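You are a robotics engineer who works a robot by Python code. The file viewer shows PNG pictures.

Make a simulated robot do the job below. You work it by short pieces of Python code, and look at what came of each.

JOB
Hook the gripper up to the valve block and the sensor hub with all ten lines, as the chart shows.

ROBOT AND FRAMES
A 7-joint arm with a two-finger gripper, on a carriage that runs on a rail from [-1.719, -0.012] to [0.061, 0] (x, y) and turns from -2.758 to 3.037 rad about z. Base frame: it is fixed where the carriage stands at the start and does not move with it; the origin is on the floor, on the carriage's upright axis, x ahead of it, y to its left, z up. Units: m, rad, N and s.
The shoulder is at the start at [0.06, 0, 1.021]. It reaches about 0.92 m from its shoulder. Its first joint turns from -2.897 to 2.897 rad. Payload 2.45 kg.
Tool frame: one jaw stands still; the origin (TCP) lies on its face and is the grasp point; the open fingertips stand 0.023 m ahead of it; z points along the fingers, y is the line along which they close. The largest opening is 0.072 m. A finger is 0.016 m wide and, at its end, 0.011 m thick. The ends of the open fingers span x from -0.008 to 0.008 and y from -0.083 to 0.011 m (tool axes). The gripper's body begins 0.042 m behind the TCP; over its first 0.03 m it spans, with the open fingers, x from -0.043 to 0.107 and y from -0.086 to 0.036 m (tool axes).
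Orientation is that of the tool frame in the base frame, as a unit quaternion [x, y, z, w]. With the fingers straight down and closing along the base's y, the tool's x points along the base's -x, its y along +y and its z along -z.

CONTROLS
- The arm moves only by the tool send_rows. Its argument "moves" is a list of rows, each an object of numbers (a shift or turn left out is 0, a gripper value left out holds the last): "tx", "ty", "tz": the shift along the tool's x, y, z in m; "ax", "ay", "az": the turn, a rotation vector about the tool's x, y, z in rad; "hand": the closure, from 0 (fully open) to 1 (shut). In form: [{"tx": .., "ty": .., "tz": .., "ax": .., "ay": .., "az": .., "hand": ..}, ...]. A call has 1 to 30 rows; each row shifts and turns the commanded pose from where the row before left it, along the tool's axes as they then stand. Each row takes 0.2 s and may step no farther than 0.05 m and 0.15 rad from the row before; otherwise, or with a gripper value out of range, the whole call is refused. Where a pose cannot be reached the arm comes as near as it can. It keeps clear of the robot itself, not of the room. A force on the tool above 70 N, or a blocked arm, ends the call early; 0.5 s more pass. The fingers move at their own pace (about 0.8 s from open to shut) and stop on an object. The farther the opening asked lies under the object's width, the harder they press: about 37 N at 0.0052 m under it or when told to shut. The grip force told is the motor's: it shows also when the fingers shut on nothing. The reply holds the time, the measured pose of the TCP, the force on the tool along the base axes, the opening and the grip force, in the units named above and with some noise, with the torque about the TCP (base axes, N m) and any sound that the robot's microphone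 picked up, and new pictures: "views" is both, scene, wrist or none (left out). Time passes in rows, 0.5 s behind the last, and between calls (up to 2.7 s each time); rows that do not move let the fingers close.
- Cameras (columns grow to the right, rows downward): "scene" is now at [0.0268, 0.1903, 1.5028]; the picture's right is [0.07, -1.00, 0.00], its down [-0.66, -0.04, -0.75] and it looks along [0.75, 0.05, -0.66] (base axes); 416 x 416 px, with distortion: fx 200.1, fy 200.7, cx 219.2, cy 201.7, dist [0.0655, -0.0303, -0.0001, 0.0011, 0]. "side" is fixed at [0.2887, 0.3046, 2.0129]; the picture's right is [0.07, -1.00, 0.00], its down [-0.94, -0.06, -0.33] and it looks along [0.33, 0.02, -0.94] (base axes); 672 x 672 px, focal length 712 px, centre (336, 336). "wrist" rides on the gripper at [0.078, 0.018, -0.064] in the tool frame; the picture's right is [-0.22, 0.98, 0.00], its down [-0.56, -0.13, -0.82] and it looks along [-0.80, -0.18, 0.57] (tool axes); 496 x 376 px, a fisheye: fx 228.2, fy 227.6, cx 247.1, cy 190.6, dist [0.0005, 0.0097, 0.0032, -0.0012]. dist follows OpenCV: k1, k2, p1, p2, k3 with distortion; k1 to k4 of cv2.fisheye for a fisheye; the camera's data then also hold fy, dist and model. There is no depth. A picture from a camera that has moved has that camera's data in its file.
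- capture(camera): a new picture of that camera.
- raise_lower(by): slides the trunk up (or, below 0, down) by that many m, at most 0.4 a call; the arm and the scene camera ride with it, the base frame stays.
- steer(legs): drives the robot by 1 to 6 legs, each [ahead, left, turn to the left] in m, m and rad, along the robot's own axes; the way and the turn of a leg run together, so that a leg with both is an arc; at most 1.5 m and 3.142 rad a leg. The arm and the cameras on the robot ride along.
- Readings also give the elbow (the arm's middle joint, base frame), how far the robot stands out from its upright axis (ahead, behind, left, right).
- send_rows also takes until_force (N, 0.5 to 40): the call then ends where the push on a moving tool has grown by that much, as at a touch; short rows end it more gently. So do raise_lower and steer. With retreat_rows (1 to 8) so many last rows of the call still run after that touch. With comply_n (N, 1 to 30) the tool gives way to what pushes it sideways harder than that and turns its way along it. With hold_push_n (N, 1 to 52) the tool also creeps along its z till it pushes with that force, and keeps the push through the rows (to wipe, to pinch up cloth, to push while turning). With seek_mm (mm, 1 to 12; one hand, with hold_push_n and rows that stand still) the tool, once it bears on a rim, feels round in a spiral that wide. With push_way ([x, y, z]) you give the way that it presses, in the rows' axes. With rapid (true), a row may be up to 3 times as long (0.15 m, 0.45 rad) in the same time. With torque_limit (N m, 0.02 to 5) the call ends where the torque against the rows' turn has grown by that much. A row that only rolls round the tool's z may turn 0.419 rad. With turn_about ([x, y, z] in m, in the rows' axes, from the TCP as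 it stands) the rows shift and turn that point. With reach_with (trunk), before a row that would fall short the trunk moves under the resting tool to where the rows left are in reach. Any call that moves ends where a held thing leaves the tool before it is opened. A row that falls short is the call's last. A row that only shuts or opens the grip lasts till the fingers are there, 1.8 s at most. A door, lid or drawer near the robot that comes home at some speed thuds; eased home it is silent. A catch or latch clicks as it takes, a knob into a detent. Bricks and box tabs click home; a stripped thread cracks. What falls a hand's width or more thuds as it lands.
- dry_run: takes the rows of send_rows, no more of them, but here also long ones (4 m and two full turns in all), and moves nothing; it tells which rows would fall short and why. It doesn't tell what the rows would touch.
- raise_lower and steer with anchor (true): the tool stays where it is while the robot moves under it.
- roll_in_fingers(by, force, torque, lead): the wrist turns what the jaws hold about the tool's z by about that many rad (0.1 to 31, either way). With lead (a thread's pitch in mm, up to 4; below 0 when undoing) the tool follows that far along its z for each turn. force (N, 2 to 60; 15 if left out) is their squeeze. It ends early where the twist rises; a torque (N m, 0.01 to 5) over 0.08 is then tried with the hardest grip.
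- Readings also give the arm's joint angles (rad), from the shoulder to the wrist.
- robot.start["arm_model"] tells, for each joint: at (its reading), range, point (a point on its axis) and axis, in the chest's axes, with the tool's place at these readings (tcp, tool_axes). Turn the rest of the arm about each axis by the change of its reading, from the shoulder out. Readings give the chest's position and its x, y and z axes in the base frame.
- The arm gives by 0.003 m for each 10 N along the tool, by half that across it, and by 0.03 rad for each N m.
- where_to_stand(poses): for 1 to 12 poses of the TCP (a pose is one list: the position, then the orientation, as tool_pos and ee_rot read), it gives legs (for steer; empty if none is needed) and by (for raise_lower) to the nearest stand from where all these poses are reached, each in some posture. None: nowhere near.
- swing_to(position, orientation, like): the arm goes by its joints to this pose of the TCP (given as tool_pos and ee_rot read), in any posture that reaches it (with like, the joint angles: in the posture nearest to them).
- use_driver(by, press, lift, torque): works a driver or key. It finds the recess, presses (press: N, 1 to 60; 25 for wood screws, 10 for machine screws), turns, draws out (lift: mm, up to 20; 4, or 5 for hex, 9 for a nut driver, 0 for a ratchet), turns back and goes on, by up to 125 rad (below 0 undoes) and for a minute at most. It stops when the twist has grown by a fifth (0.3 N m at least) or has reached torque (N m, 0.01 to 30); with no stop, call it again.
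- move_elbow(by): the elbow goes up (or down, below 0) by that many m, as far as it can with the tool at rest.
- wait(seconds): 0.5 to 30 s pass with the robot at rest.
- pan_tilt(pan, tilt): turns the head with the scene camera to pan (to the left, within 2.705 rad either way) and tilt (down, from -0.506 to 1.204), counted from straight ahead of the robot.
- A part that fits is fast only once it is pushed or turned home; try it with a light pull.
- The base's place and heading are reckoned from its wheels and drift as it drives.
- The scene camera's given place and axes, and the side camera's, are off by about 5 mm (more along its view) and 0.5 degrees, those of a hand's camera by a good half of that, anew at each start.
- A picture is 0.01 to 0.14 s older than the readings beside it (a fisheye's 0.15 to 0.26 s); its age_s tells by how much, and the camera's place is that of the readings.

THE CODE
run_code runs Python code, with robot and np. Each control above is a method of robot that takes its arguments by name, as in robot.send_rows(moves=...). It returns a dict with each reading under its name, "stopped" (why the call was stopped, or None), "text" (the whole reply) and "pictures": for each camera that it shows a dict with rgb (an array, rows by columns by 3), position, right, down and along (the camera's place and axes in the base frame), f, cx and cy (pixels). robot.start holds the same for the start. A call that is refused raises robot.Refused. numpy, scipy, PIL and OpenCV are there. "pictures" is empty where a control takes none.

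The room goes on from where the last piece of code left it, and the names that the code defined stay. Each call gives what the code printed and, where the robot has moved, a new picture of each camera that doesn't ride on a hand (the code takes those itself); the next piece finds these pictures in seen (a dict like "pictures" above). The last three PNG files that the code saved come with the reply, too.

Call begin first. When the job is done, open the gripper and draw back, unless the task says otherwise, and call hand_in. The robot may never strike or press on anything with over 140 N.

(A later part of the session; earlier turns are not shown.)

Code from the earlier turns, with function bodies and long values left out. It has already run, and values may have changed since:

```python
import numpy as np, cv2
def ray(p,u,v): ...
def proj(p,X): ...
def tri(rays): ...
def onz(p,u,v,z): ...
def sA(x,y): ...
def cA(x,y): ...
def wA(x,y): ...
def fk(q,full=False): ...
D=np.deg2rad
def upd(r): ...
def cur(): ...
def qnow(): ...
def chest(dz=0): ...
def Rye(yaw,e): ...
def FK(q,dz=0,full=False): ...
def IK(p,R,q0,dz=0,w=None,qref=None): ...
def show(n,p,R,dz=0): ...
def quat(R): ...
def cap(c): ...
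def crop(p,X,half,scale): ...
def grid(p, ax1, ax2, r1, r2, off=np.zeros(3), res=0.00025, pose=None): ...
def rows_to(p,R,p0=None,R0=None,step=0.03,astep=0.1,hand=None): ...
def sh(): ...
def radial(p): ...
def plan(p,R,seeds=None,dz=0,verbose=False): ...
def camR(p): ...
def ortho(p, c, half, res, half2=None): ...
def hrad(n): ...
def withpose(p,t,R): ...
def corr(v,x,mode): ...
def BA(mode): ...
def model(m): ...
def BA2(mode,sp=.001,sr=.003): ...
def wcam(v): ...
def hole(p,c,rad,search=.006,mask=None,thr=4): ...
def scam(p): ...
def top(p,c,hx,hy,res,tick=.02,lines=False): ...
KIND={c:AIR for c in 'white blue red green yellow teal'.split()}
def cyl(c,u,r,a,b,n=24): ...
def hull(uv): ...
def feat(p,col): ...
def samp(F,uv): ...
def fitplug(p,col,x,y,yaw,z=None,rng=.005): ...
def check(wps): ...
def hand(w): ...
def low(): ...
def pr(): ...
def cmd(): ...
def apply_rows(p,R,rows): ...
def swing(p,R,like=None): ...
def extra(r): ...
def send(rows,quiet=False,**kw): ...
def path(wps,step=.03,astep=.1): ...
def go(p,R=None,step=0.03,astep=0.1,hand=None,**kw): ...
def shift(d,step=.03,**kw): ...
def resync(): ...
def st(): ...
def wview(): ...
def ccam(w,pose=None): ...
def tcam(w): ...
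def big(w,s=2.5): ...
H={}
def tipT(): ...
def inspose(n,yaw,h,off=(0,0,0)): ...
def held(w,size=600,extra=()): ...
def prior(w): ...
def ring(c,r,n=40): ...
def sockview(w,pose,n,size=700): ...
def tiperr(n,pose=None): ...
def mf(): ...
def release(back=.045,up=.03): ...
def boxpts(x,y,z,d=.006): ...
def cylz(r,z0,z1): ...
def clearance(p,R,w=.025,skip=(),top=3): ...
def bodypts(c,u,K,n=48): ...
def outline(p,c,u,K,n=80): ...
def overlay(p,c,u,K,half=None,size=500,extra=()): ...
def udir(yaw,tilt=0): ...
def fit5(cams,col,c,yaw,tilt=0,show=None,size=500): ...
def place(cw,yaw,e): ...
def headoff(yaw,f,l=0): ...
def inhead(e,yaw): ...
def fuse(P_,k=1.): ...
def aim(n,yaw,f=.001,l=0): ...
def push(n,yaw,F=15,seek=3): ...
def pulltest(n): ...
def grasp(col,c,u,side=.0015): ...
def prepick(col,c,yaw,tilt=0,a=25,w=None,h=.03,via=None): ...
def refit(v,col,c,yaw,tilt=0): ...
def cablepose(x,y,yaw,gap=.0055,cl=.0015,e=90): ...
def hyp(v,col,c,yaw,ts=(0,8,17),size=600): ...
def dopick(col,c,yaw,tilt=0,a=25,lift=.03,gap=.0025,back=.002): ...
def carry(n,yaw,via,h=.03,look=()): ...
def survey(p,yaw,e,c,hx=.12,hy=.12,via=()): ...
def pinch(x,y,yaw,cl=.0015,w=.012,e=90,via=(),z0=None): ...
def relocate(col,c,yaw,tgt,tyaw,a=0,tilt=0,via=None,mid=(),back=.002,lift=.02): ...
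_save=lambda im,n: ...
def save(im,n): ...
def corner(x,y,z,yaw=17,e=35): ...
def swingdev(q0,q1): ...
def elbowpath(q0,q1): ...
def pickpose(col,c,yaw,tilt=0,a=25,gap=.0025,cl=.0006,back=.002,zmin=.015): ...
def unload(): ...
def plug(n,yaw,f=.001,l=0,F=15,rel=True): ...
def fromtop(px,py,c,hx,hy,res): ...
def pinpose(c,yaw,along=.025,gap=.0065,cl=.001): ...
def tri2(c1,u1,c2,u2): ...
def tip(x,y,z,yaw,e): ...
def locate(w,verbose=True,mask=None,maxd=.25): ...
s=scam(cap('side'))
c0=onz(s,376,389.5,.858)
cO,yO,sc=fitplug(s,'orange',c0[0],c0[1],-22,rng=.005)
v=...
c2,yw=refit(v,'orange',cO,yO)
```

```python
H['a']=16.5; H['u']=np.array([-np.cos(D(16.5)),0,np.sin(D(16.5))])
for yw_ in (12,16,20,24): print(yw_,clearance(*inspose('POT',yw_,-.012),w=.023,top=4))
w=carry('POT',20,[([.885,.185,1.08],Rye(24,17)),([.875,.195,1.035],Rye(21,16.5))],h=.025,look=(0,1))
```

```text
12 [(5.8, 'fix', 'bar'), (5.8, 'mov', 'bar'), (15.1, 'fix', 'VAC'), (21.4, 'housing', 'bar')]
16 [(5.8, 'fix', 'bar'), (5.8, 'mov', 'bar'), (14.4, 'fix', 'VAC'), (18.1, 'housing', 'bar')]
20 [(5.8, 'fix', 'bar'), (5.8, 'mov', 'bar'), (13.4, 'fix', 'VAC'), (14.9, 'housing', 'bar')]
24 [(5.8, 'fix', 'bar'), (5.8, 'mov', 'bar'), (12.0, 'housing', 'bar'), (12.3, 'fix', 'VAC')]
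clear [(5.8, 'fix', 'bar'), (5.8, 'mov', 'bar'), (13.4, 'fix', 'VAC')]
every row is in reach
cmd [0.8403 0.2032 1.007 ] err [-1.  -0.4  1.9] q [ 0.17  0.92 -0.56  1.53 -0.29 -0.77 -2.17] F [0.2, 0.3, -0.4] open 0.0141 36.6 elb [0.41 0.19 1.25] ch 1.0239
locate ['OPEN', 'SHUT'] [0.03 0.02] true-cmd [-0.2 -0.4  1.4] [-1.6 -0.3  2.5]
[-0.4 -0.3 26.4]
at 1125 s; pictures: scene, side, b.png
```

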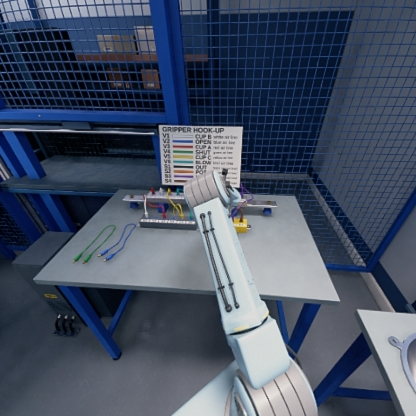

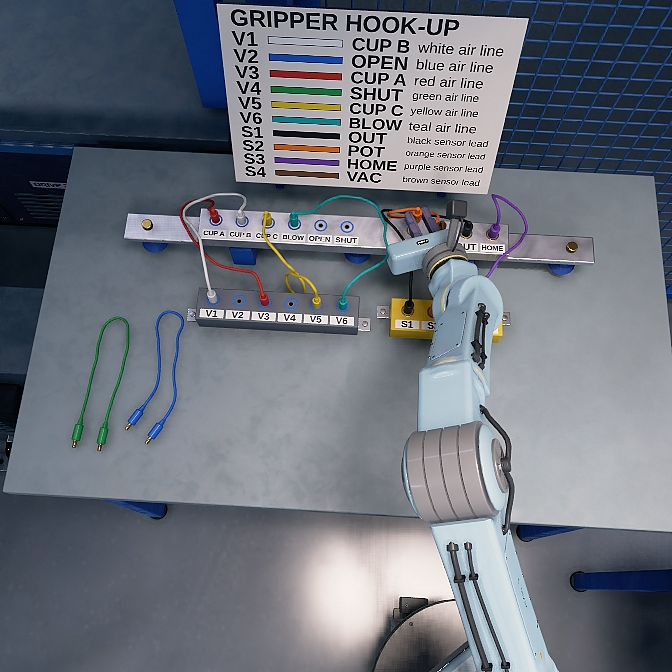

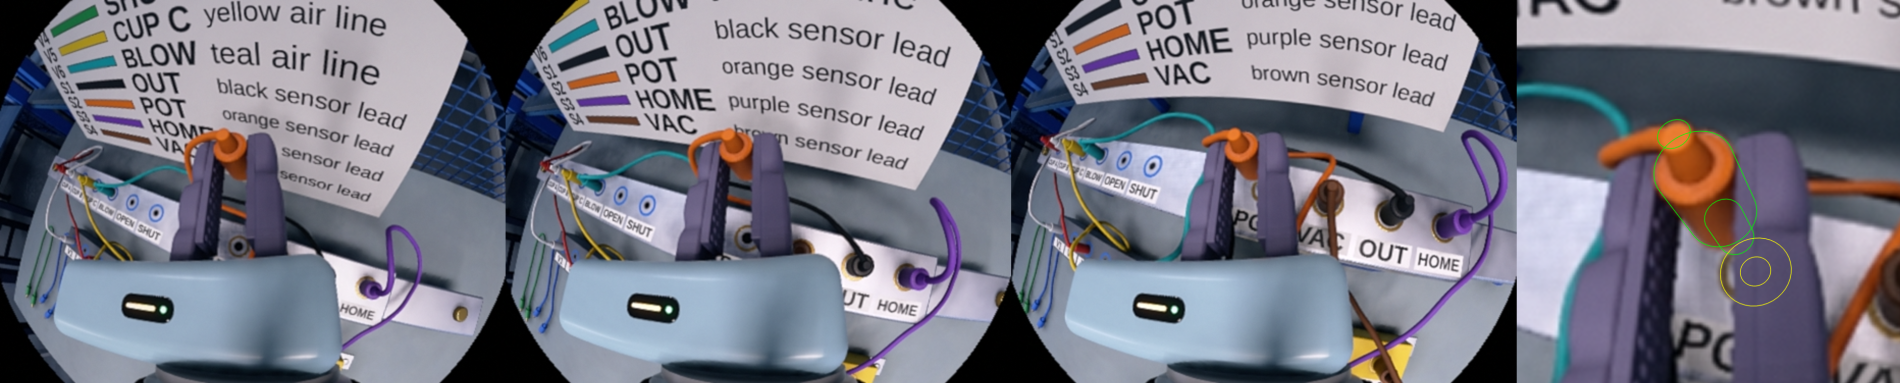

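```python
ok=plug('POT',20,f=.0012); print(ok)
w=wview(); save(big(w,2),'b.png')
```

```text
locate ['OPEN', 'SHUT'] [0.01 0.01] true-cmd [-0.2 -0.4 -0. ] [-1.6 -0.2  1.2]
locate ['OPEN', 'SHUT'] [0.02 0.01] true-cmd [-0.2  0.7 -0.8] [-1.5 -1.7  2.2]
touch [-0.2 -0.5 -2.6] [-1.7, 0.4, -0.2] stopped in row 9: the force on the tool 
  > the tool went since the first touch: [0.0017, 0.0007, -0.0052] | stopped in row 10: it sank and bears again, or is held from two sides; the commanded pose is now the measured one
seated [ 3.4  0.3 -8.1] [ 3.3  0.7 -7.8] snap False
cmd [0.8425 0.205  0.9739] err [0. 0. 0.] q [ 0.15  0.99 -0.57  1.52 -0.15 -0.82 -2.2 ] F [-1.7, -0.1, 2.3] open 0.0141 37.3 elb [0.42 0.2  1.22] ch 1.0239
  > heard: snap
second push True [  3.1  -0.1 -11.4]
pull [-2.61  0.22  2.7 ] -> [-2.94 -0.39 -5.52] after 3 mm; tip z -12.5 -12.4 HOLDS
cmd [0.8023 0.1886 1.0153] err [ 1.3 -0.5 -3.7] q [ 0.12  0.86 -0.61  1.7  -0.18 -0.87 -2.2 ] F [-0.1, -0.1, 0.1] open 0.0232 0.1 elb [0.39 0.2  1.27] ch 1.0242
True
at 1157 s; pictures: scene, side, a.png, b.png
```

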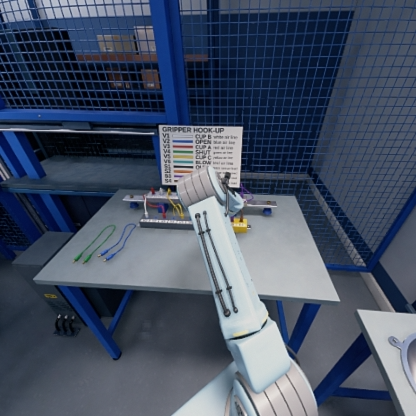

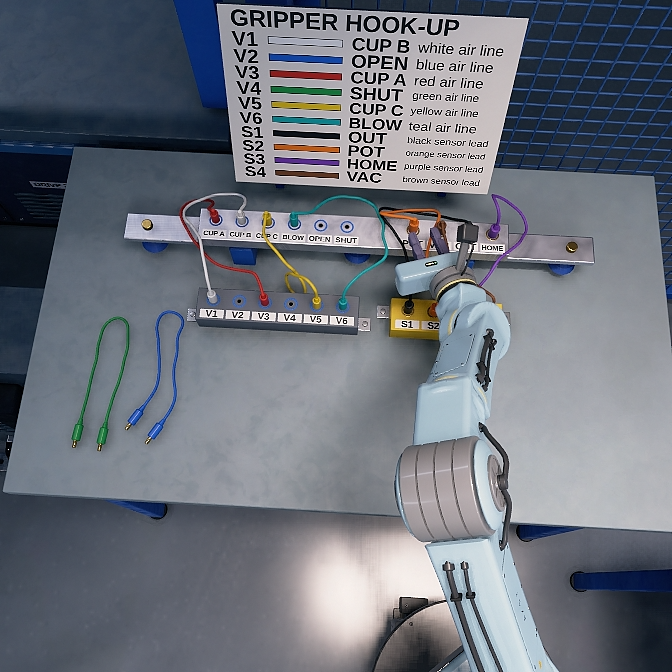

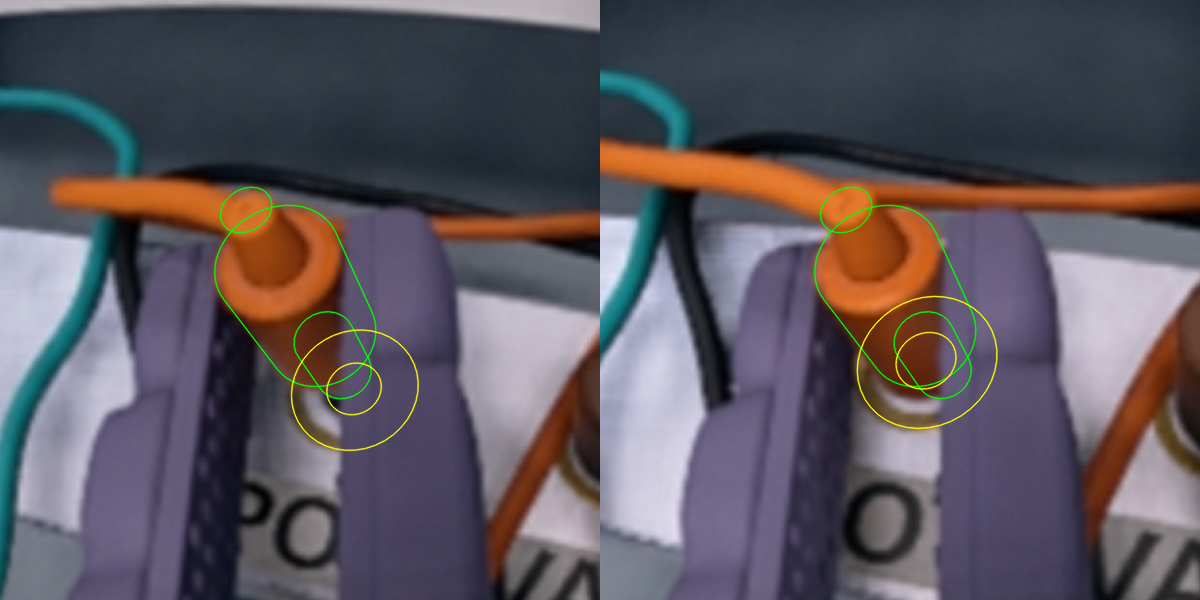

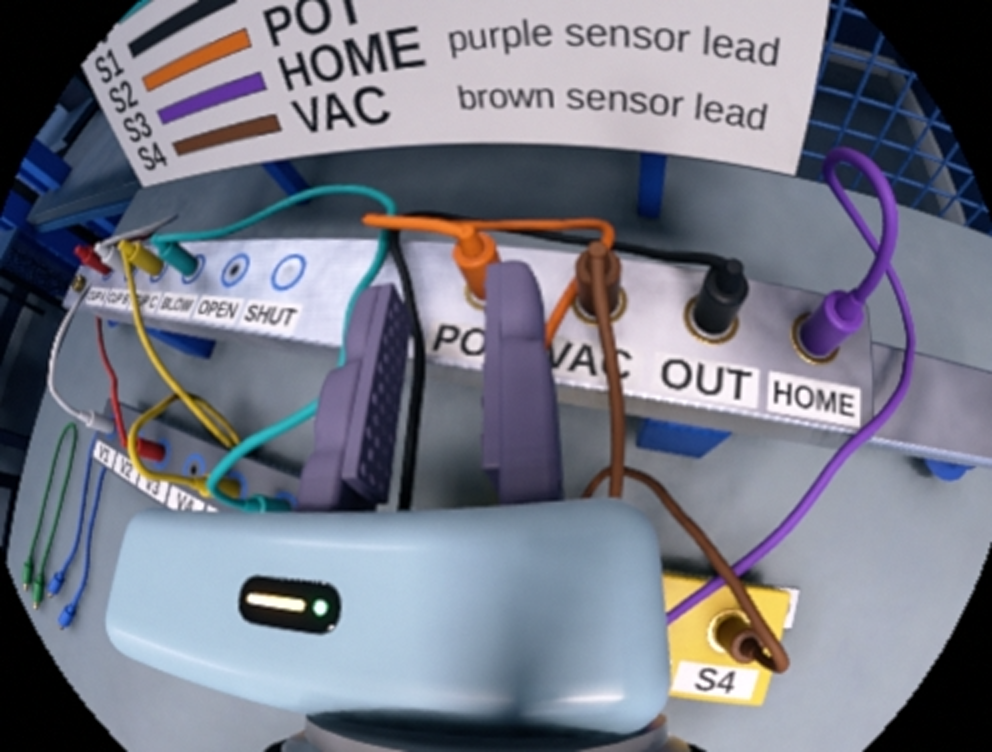

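```python
s=scam(cap('side')); PL={}
for col,pts,y0 in [('blue',[(134,416),(154,431)],-33),('green',[(77,433),(102,436)],-8)]:
    PL[col]=[]
    for u,v_ in pts:
        c0=onz(s,u,v_,.857); f=fitplug(s,col,c0[0],c0[1],y0,rng=.004); print(col,f); PL[col].append(f)
        for a in (22,10,0,-10,-20):
            p,R=pickpose(col,f[0],f[1],0,a); q,ep,er=plan(p,R); print('   ',a,q.round(2),round(ep,4),round(er,3),clearance(p,R)[0])
save(top(s,[.58,.62,.857],.2,.2,.0005),'c.png')
```

```text
blue (array([0.5288, 0.6559, 0.857 ]), np.float64(-28.43170011936769), np.float64(0.5149104221549834))
    22 [-0.19  1.45 -0.13  0.21 -2.05 -1.84  1.91] 0.0108 0.049 (43.1, 'cam', 'table')
    10 [-0.21  1.44  0.19  0.21 -0.58  1.8  -2.28] 0.0069 0.031 (63.8, 'housing', 'table')
    0 [-0.27  1.44  0.09  0.21 -0.65  1.78 -2.22] 0.0044 0.02 (67.6, 'housing', 'table')
    -10 [-0.32  1.44  0.08  0.21 -0.81  1.78 -2.16] 0.0027 0.012 (63.8, 'housing', 'table')
    -20 [-0.37  1.45  0.04  0.21 -0.94  1.78 -2.1 ] 0.0018 0.008 (55.3, 'motor', 'table')
blue (array([0.5078, 0.6195, 0.857 ]), np.float64(-28.957169425417476), np.float64(0.5222305539759834))
    22 [-0.17  1.23 -0.    0.71 -2.29 -1.56  1.69] 0.0 0.0 (43.1, 'cam', 'table')
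    10 [-0.23  1.18 -0.01  0.78 -2.53 -1.43  1.75] 0.0 0.0 (63.8, 'housing', 'table')
    0 [-0.26  1.16  0.04  0.82 -0.42  1.37 -2.05] 0.0 0.0 (67.6, 'housing', 'table')
    -10 [-0.31  1.15  0.03  0.85 -0.6   1.34 -1.91] 0.0 0.0 (63.8, 'housing', 'table')
    -20 [-0.37  1.16  0.02  0.86 -0.78  1.36 -1.79] 0.0 0.0 (55.3, 'motor', 'table')
green (array([0.4972, 0.747 , 0.857 ]), np.float64(-3.589475086799111), np.float64(0.33340876354158216))
    22 [-0.31  1.45 -0.25  0.21 -2.03 -1.71  1.54] 0.058 0.263 (43.1, 'cam', 'table')
    10 [-0.36  1.45 -0.33  0.21 -2.16 -1.64  1.53] 0.0473 0.214 (63.8, 'housing', 'table')
    0 [-0.34  1.44  0.29  0.21 -0.76  1.57 -2.45] 0.0388 0.174 (67.6, 'housing', 'table')
    -10 [-0.39  1.44  0.2   0.21 -0.82  1.53 -2.39] 0.0309 0.138 (63.8, 'housing', 'table')
    -20 [-0.44  1.45  0.11  0.21 -0.88  1.49 -2.31] 0.0237 0.105 (55.3, 'motor', 'table')
green (array([0.4946, 0.7051, 0.857 ]), np.float64(-3.533054080902111), np.float64(0.31978737176656946))
    22 [-0.28  1.45 -0.21  0.21 -2.02 -1.85  1.58] 0.0384 0.174 (43.1, 'cam', 'table')
    10 [-0.34  1.44 -0.31  0.21 -2.13 -1.77  1.56] 0.027 0.123 (63.8, 'housing', 'table')
    0 [-0.32  1.44  0.26  0.21 -0.77  1.7  -2.53] 0.018 0.082 (67.6, 'housing', 'table')
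    -10 [-0.4   1.44 -0.17  0.21 -2.64 -1.64  1.63] 0.0097 0.044 (63.8, 'housing', 'table')
    -20 [-0.42  1.45  0.06  0.21 -0.87  1.61 -2.39] 0.002 0.009 (55.3, 'motor', 'table')
at 1157 s; pictures: c.png
```

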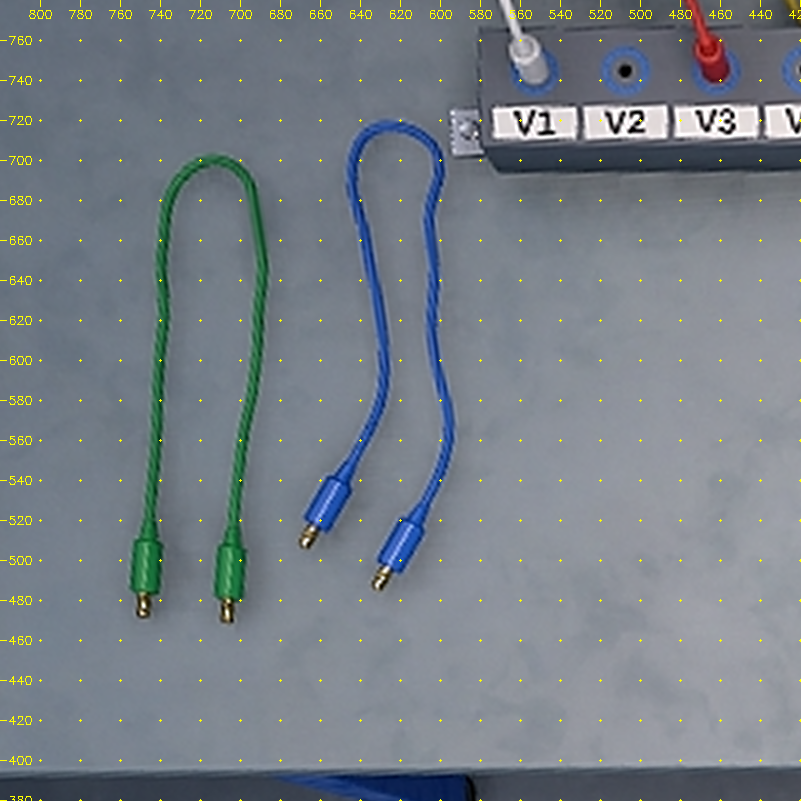

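```python
cU,yU,_=PL['blue'][1]
wps=[([.72,.16,1.10],Rye(24,28)),([.62,.18,1.12],Rye(30,60)),([.55,.34,1.10],Rye(25,85))]
if check(wps):
    send(path(wps)); st()
    v=prepick('blue',cU,yU,a=22,via=[([.50,.54,1.0],Rye(-10,102))])
    c2,yw=refit(v,'blue',cU,yU)
    save(np.hstack([big(v,2),overlay(ccam(v),c2,udir(yw),KIND['blue'],size=752)]),'b.png')
```

```text
every row is in reach
cmd [0.55 0.34 1.1 ] err [-0.  -1.4 -3. ] q [-0.45  0.56 -0.83  1.54 -2.32 -1.35  0.17] F [0.3, 0.5, 0.7] open 0.0232 0.0 elb [0.23 0.24 1.35] ch 1.0243
clear [(43.1, 'cam', 'table'), (56.7, 'housing', 'table'), (76.9, 'motor', 'table')]
every row is in reach
cmd [0.5113 0.6068 0.9049] err [-0.1 -0.9 -0.2] q [-0.32  1.22 -0.5   0.71 -1.76 -1.74  1.64] F [0.0, 0.0, -0.7] open 0.0217 0.2 elb [0.33 0.36 1.13] ch 1.0242
refit [0.1 0.  0. ] -29.8 0.459
at 1166 s; pictures: scene, side, b.png
```

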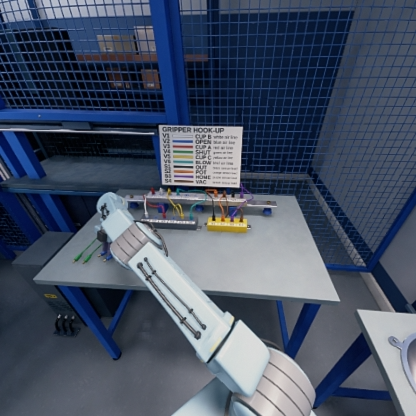

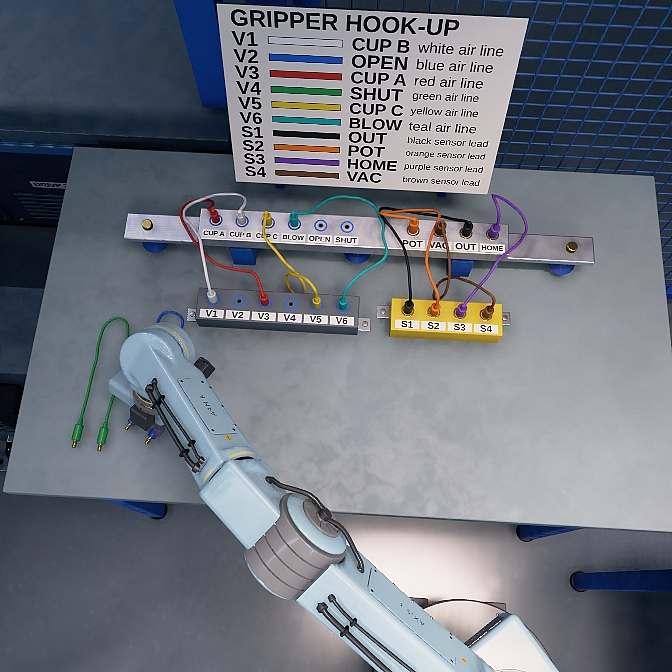

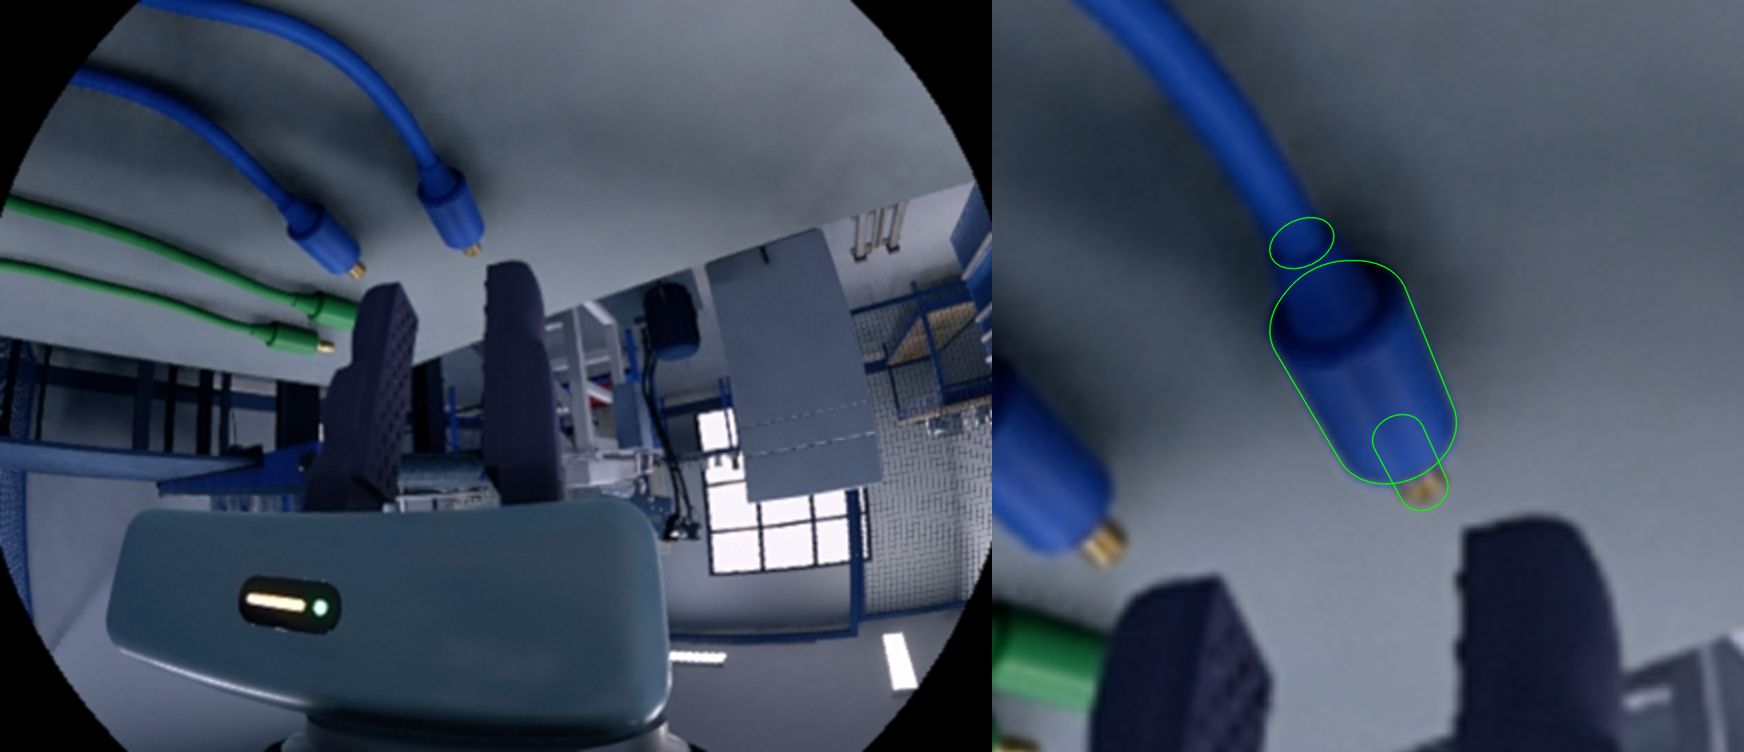

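```python
if dopick('blue',(c2+cU)/2,(yw+yU)/2,a=22):
    wps=[([.47,.52,.94],Rye(-10,105)),([.46,.36,.95],Rye(15,95)),([.48,.17,.97],Rye(22,80))]
    if check(wps):
        send(path(wps,.02,.08)); st(); w=wview(); save(np.hstack([big(w,2),held(w,752)]),'b.png')
```

```text
cmd [0.5112 0.6067 0.8749] err [1.2 0.2 0.6] q [-0.32  1.26 -0.51  0.72 -1.76 -1.69  1.59] F [-0.1, 0.7, -0.1] open 0.0217 0.1 elb [0.33 0.36 1.11] ch 1.0242
open 0.0125 36.9 [0.9, 0.1, -0.1]
held [-0.0019 -0.007   0.0201] 22.0
every row is in reach
cmd [0.48 0.17 0.97] err [-0.9  1.1 -0.8] q [-0.39  0.44 -0.91  2.26 -2.23 -0.63 -0.61] F [-0.1, -0.5, -2.0] open 0.0125 36.5 elb [0.22 0.19 1.38] ch 1.0242
at 1179 s; pictures: scene, side, a.png, b.png
```

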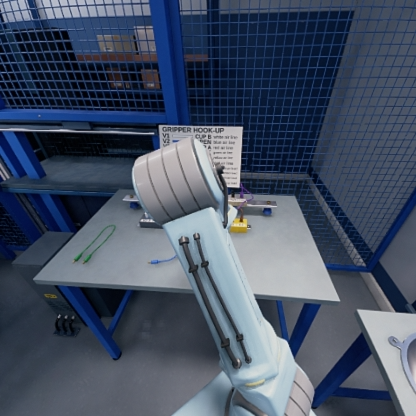

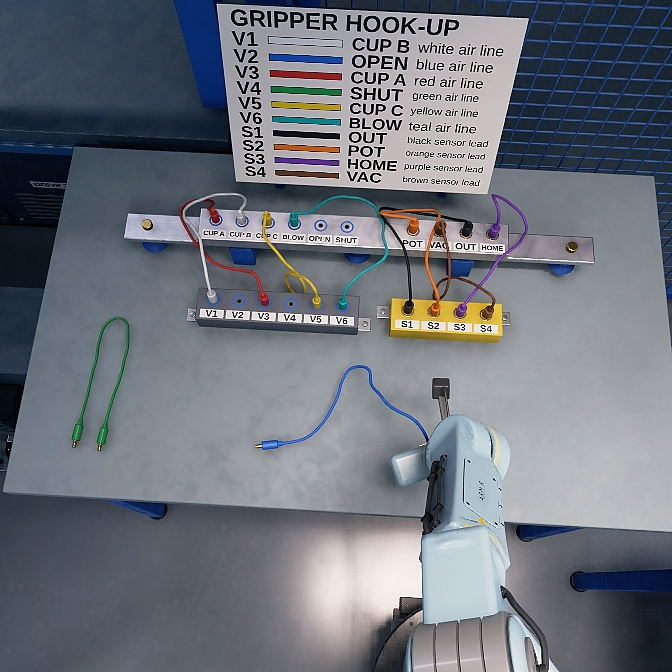

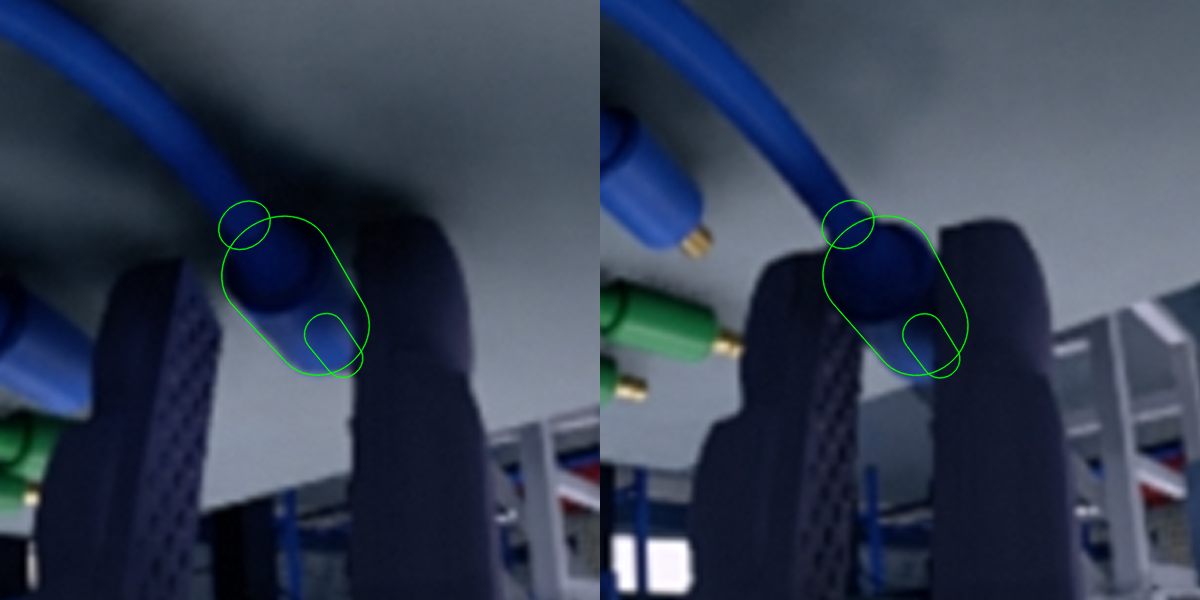

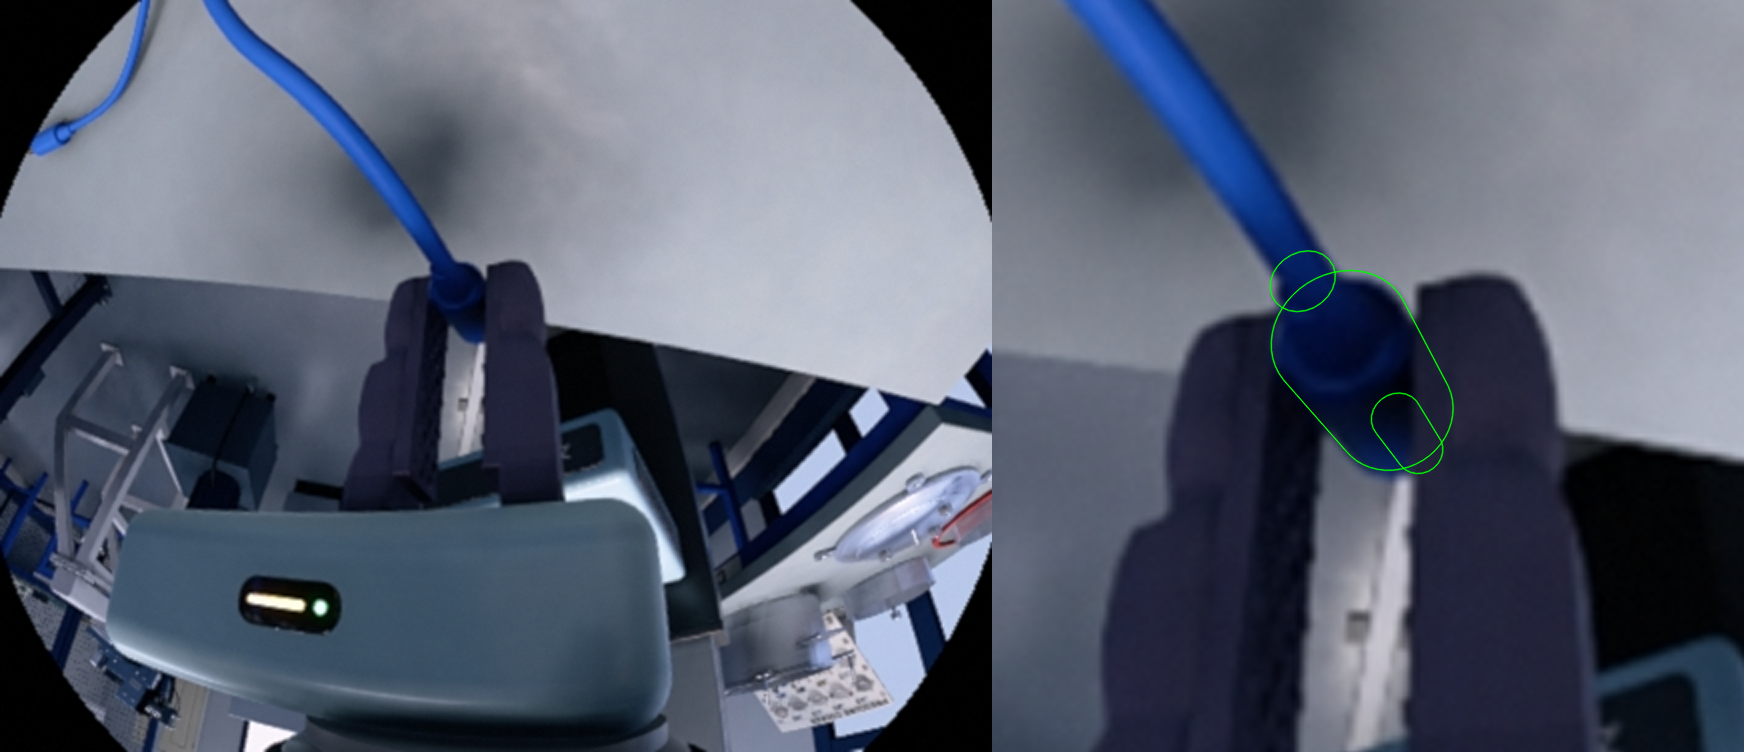

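```python
H['c'][2]-=.0008
w=carry('V2',6,[([.52,.25,1.06],Rye(15,70)),([.58,.42,1.06],Rye(8,48)),([.67,.485,1.01],Rye(6,27))],h=.025,look=(1,2))
```

```text
clear [(5.9, 'fix', 'valve'), (5.9, 'mov', 'valve'), (16.8, 'mov', 'V1')]
every row is in reach
cmd [0.7155 0.493  0.9489] err [-0.3  0.7  0.7] q [-0.61  1.29 -1.1   1.33 -2.08 -0.02  0.11] F [-0.5, 0.2, 0.2] open 0.0125 36.7 elb [0.25 0.41 1.12] ch 1.0243
locate ['V4'] [0.01] true-cmd [-0.2  0.1  0. ] [-3.  -1.9 -0.7]
[-0.1  0.  25. ]
at 1191 s; pictures: scene, side, b.png
```

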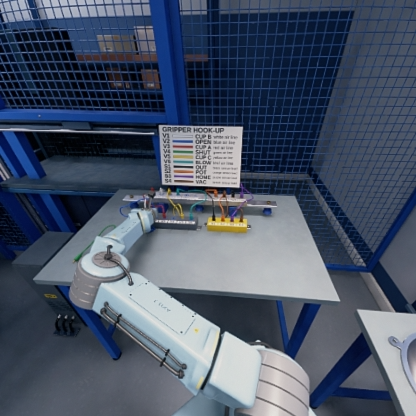

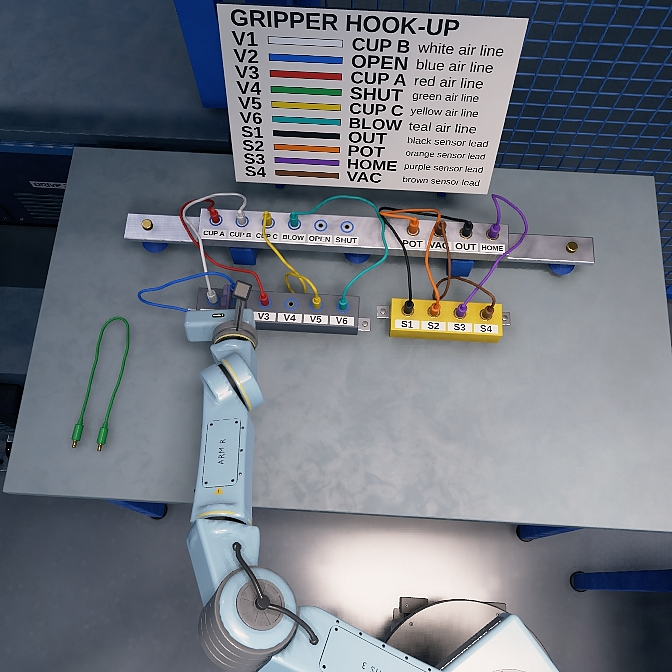

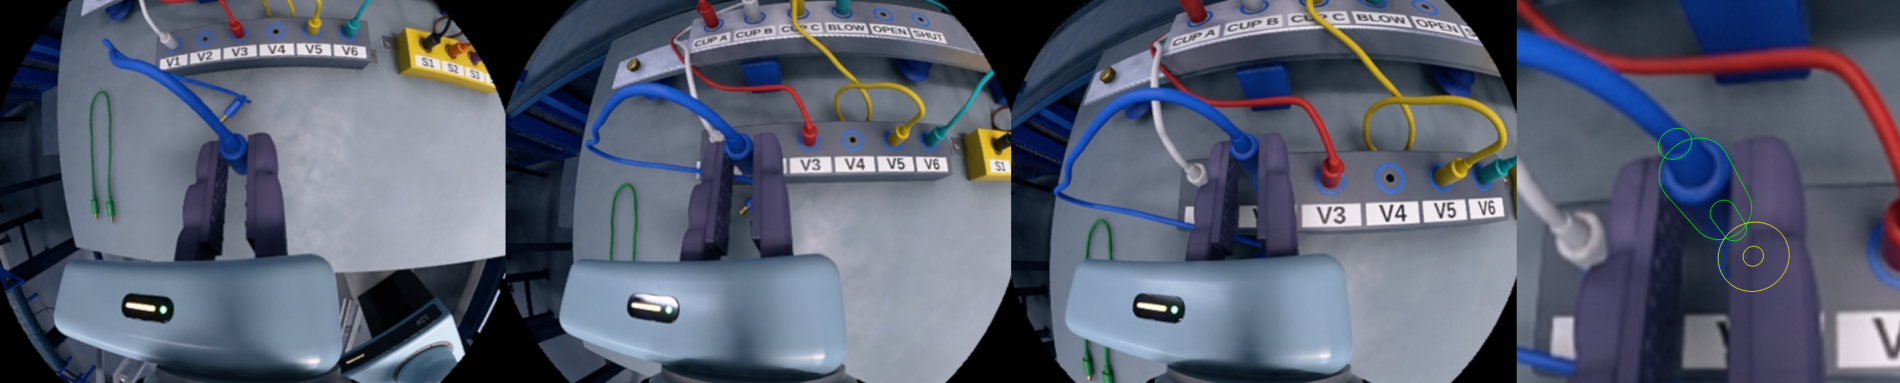

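```python
ok=plug('V2',6,f=.0008); print(ok)
w=wview(); save(big(w,2),'b.png')
```

```text
locate ['V4'] [0.01] true-cmd [ 0.1 -0.1 -0.4] [-2.3 -1.7 -0.8]
locate ['V4'] [0.] true-cmd [-0.  -0.6 -0.6] [-2.2 -2.3  0.5]
touch [ 0.3  0.1 -1.3] [-1.3, -1.3, -1.4] stopped in row 8: the force on the tool 
  > the tool went since the first touch: [-0.0012, -0.001, -0.007] | heard: snap | stopped in row 10: it sank and bears again, or is held from two sides; the commanded pose is now the measured one
seated [  0.6  -0.4 -11.6] [  0.7   1.  -11.1] snap True
cmd [0.7148 0.4929 0.9118] err [0. 0. 0.] q [-0.56  1.29 -0.94  1.35 -2.16  0.2   0.04] F [-2.9, -0.3, 2.8] open 0.0125 36.8 elb [0.26 0.4  1.12] ch 1.0242
pull [-2.23 -0.63  2.44] -> [-2.48 -0.35 -3.92] after 3 mm; tip z -11.1 -11.2 HOLDS
cmd [0.673  0.4846 0.9582] err [ 0.3 -0.6 -0.4] q [-0.64  1.14 -0.92  1.53 -2.24  0.27  0.01] F [1.1, -0.8, 0.3] open 0.0212 0.1 elb [0.22 0.4  1.17] ch 1.0242
True
at 1214 s; pictures: scene, side, a.png, b.png
```

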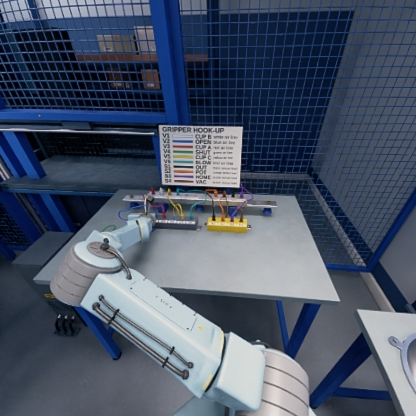

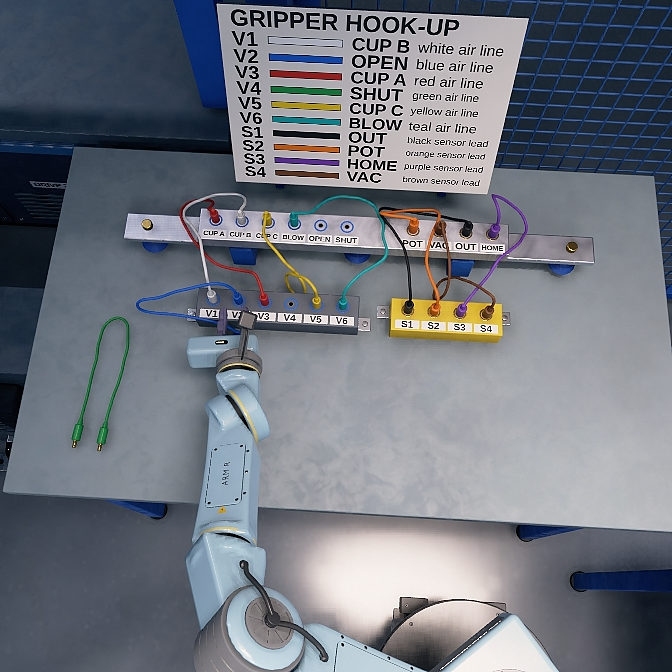

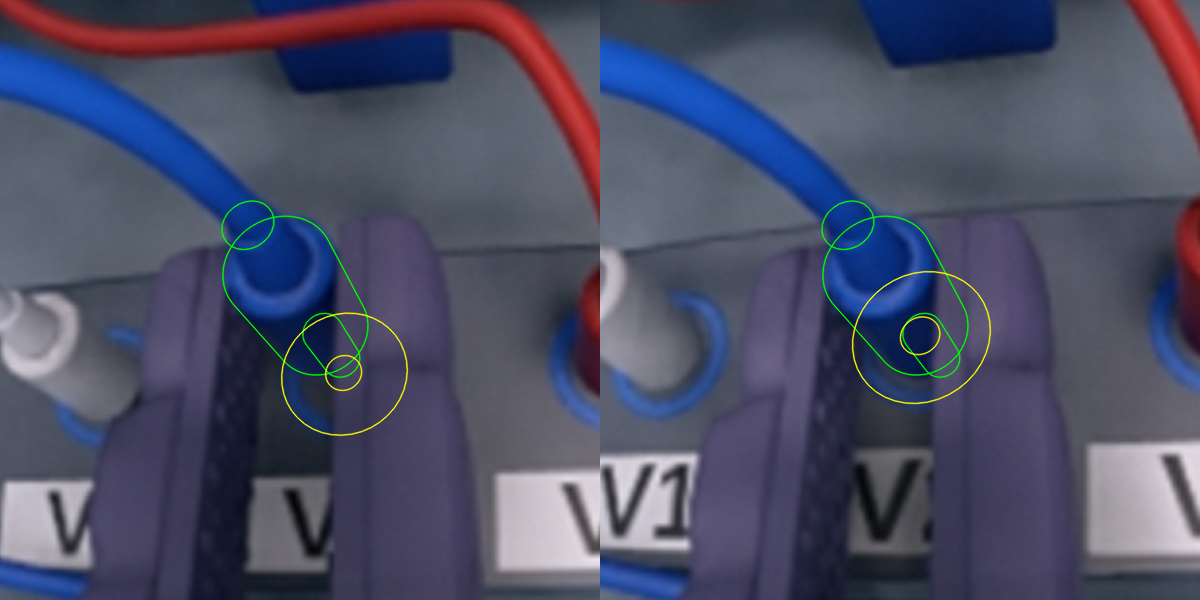

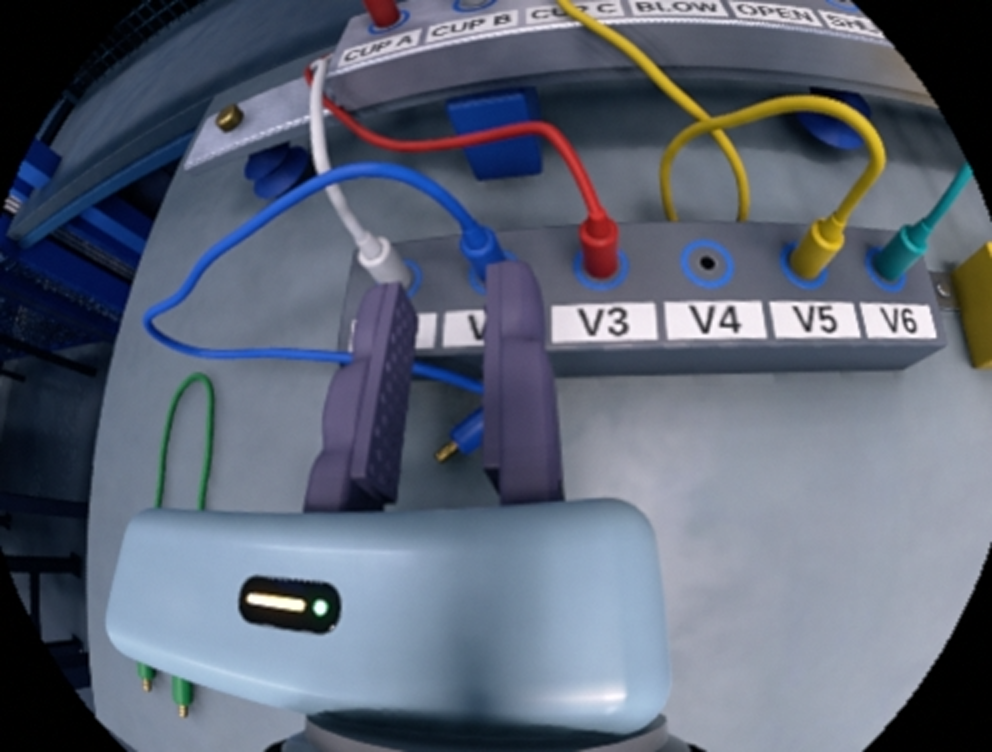

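```python
cw,cs=survey([.60,.40,.97],10,42,[.67,.52],hx=.1,hy=.1,via=[([.63,.46,1.0],Rye(8,30))])
```

```text
every row is in reach
  off by [ 1.2 -1.3 -4.7] 0.005139467052100026
cmd [0.6  0.4  0.97] err [ 1.2 -1.  -4.7] q [-0.53  0.75 -0.67  1.86 -2.39  0.09 -0.14] F [-0.8, -0.6, -0.5] open 0.0212 0.1 elb [0.23 0.31 1.3 ] ch 1.0242
at 1216 s; pictures: scene, side, c.png, b.png
```

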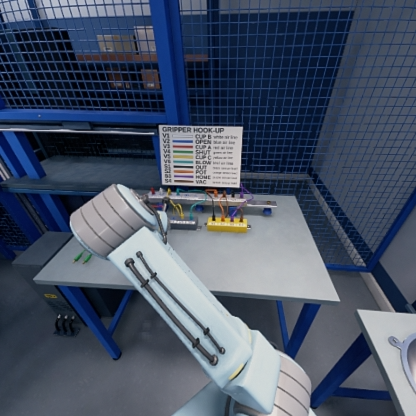

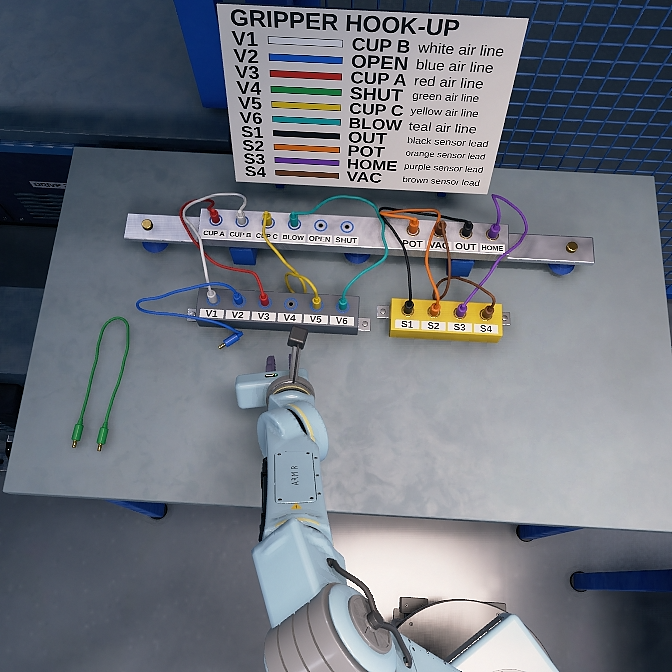

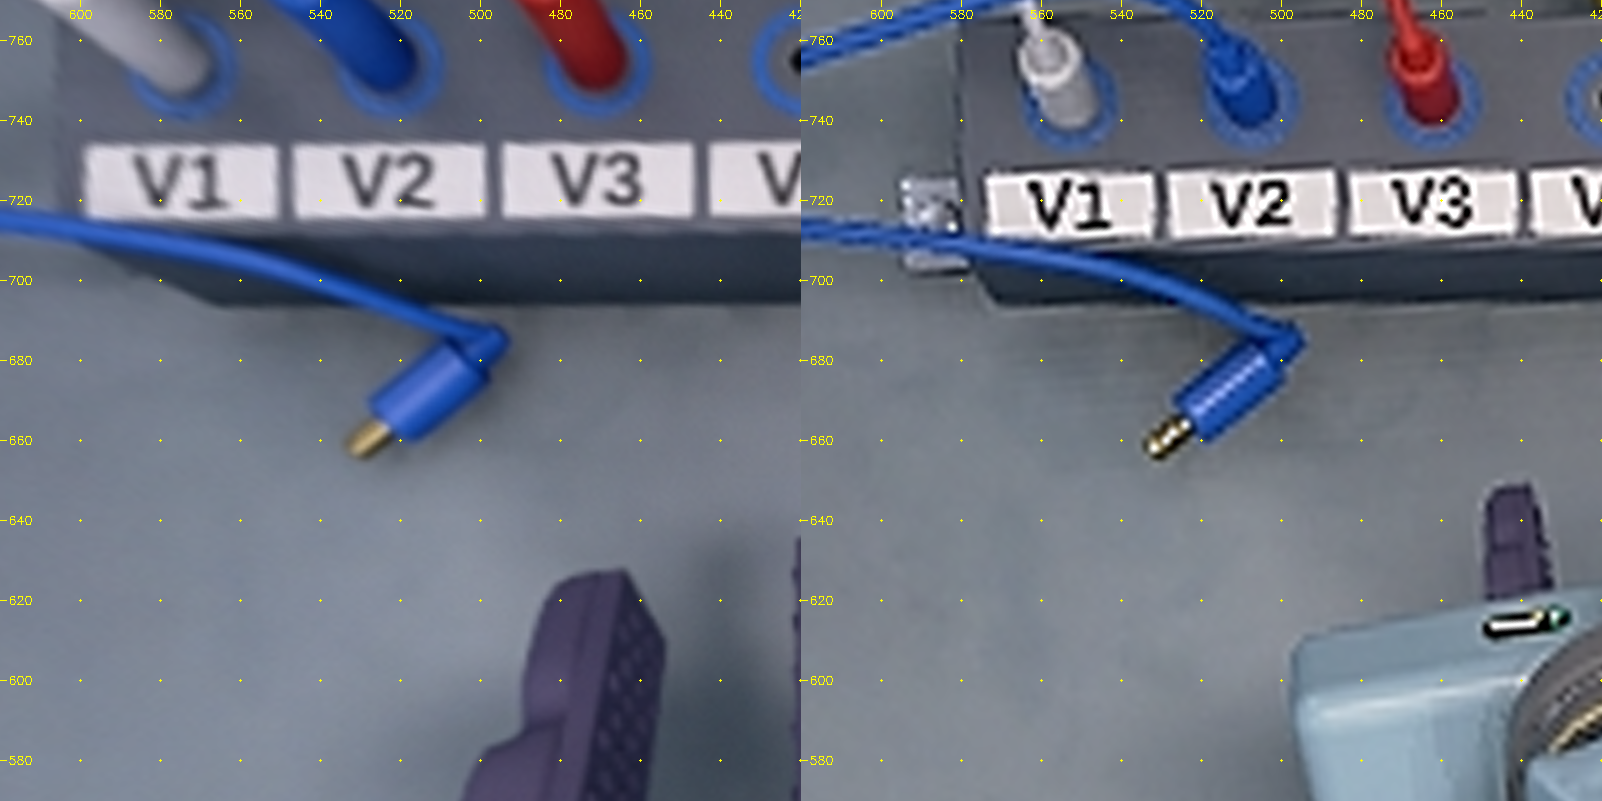

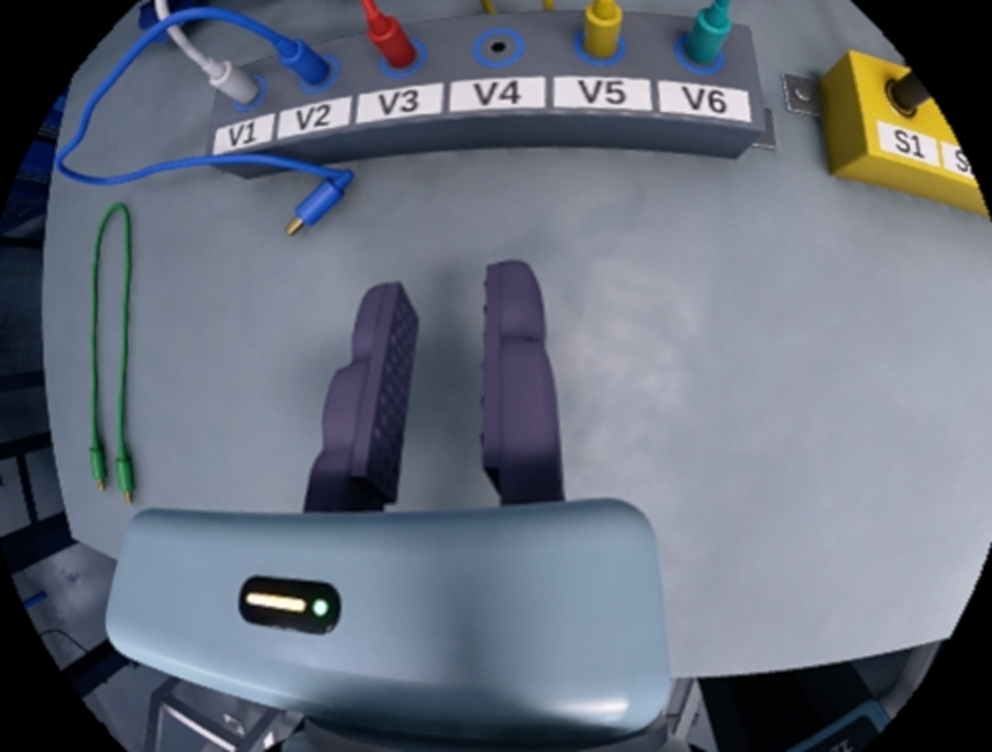

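```python
f1=fitplug(cw,'blue',.672,.513,-54,rng=.004); f2=fitplug(cs,'blue',.672,.513,-54,rng=.004); print(f1,f2)
cU=(f1[0]+f2[0])/2; yU=(f1[1]+f2[1])/2
for hy,a in [(-40,-35),(-35,-35),(-30,-35),(-35,-40),(-30,-30),(-25,-35)]:
    p,R=pickpose('blue',cU+udir(yU)*.003,hy,0,a,gap=.005,back=0); q,ep,er=plan(p,R); print(hy,a,q.round(2),round(ep,4),clearance(p,R,.024))
```

```text
(array([0.6726, 0.5126, 0.857 ]), np.float64(-50.725064144611196), np.float64(0.37536892485612716)) (array([0.6731, 0.5128, 0.857 ]), np.float64(-50.615341306683845), np.float64(0.4576396946137276))
-40 -35 [-0.17  1.3   0.    0.62 -1.09  1.52 -1.82] 0.0 [(3.6, 'mov', 'valve'), (26.8, 'fix', 'valve'), (27.5, 'housing', 'valve')]
-35 -35 [-0.17  1.24  0.    0.74 -1.07  1.39 -1.8 ] 0.0 [(4.9, 'mov', 'valve'), (25.5, 'fix', 'valve'), (30.6, 'housing', 'valve')]
-30 -35 [-0.16  1.2   0.    0.84 -1.05  1.28 -1.79] 0.0 [(6.3, 'mov', 'valve'), (24.3, 'fix', 'valve'), (33.6, 'housing', 'valve')]
-35 -40 [-0.19  1.25 -0.    0.76 -1.16  1.4  -1.74] 0.0 [(5.4, 'mov', 'valve'), (26.0, 'fix', 'valve'), (31.9, 'housing', 'valve')]
-30 -30 [-0.14  1.2   0.01  0.81 -0.95  1.28 -1.87] 0.0 [(5.8, 'mov', 'valve'), (23.8, 'fix', 'valve'), (32.1, 'housing', 'valve')]
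-25 -35 [-0.16  1.17  0.01  0.92 -1.04  1.17 -1.79] 0.0 [(7.8, 'mov', 'valve'), (23.0, 'fix', 'valve'), (36.8, 'housing', 'valve')]
at 1216 s; pictures: none, as the robot has not moved
```

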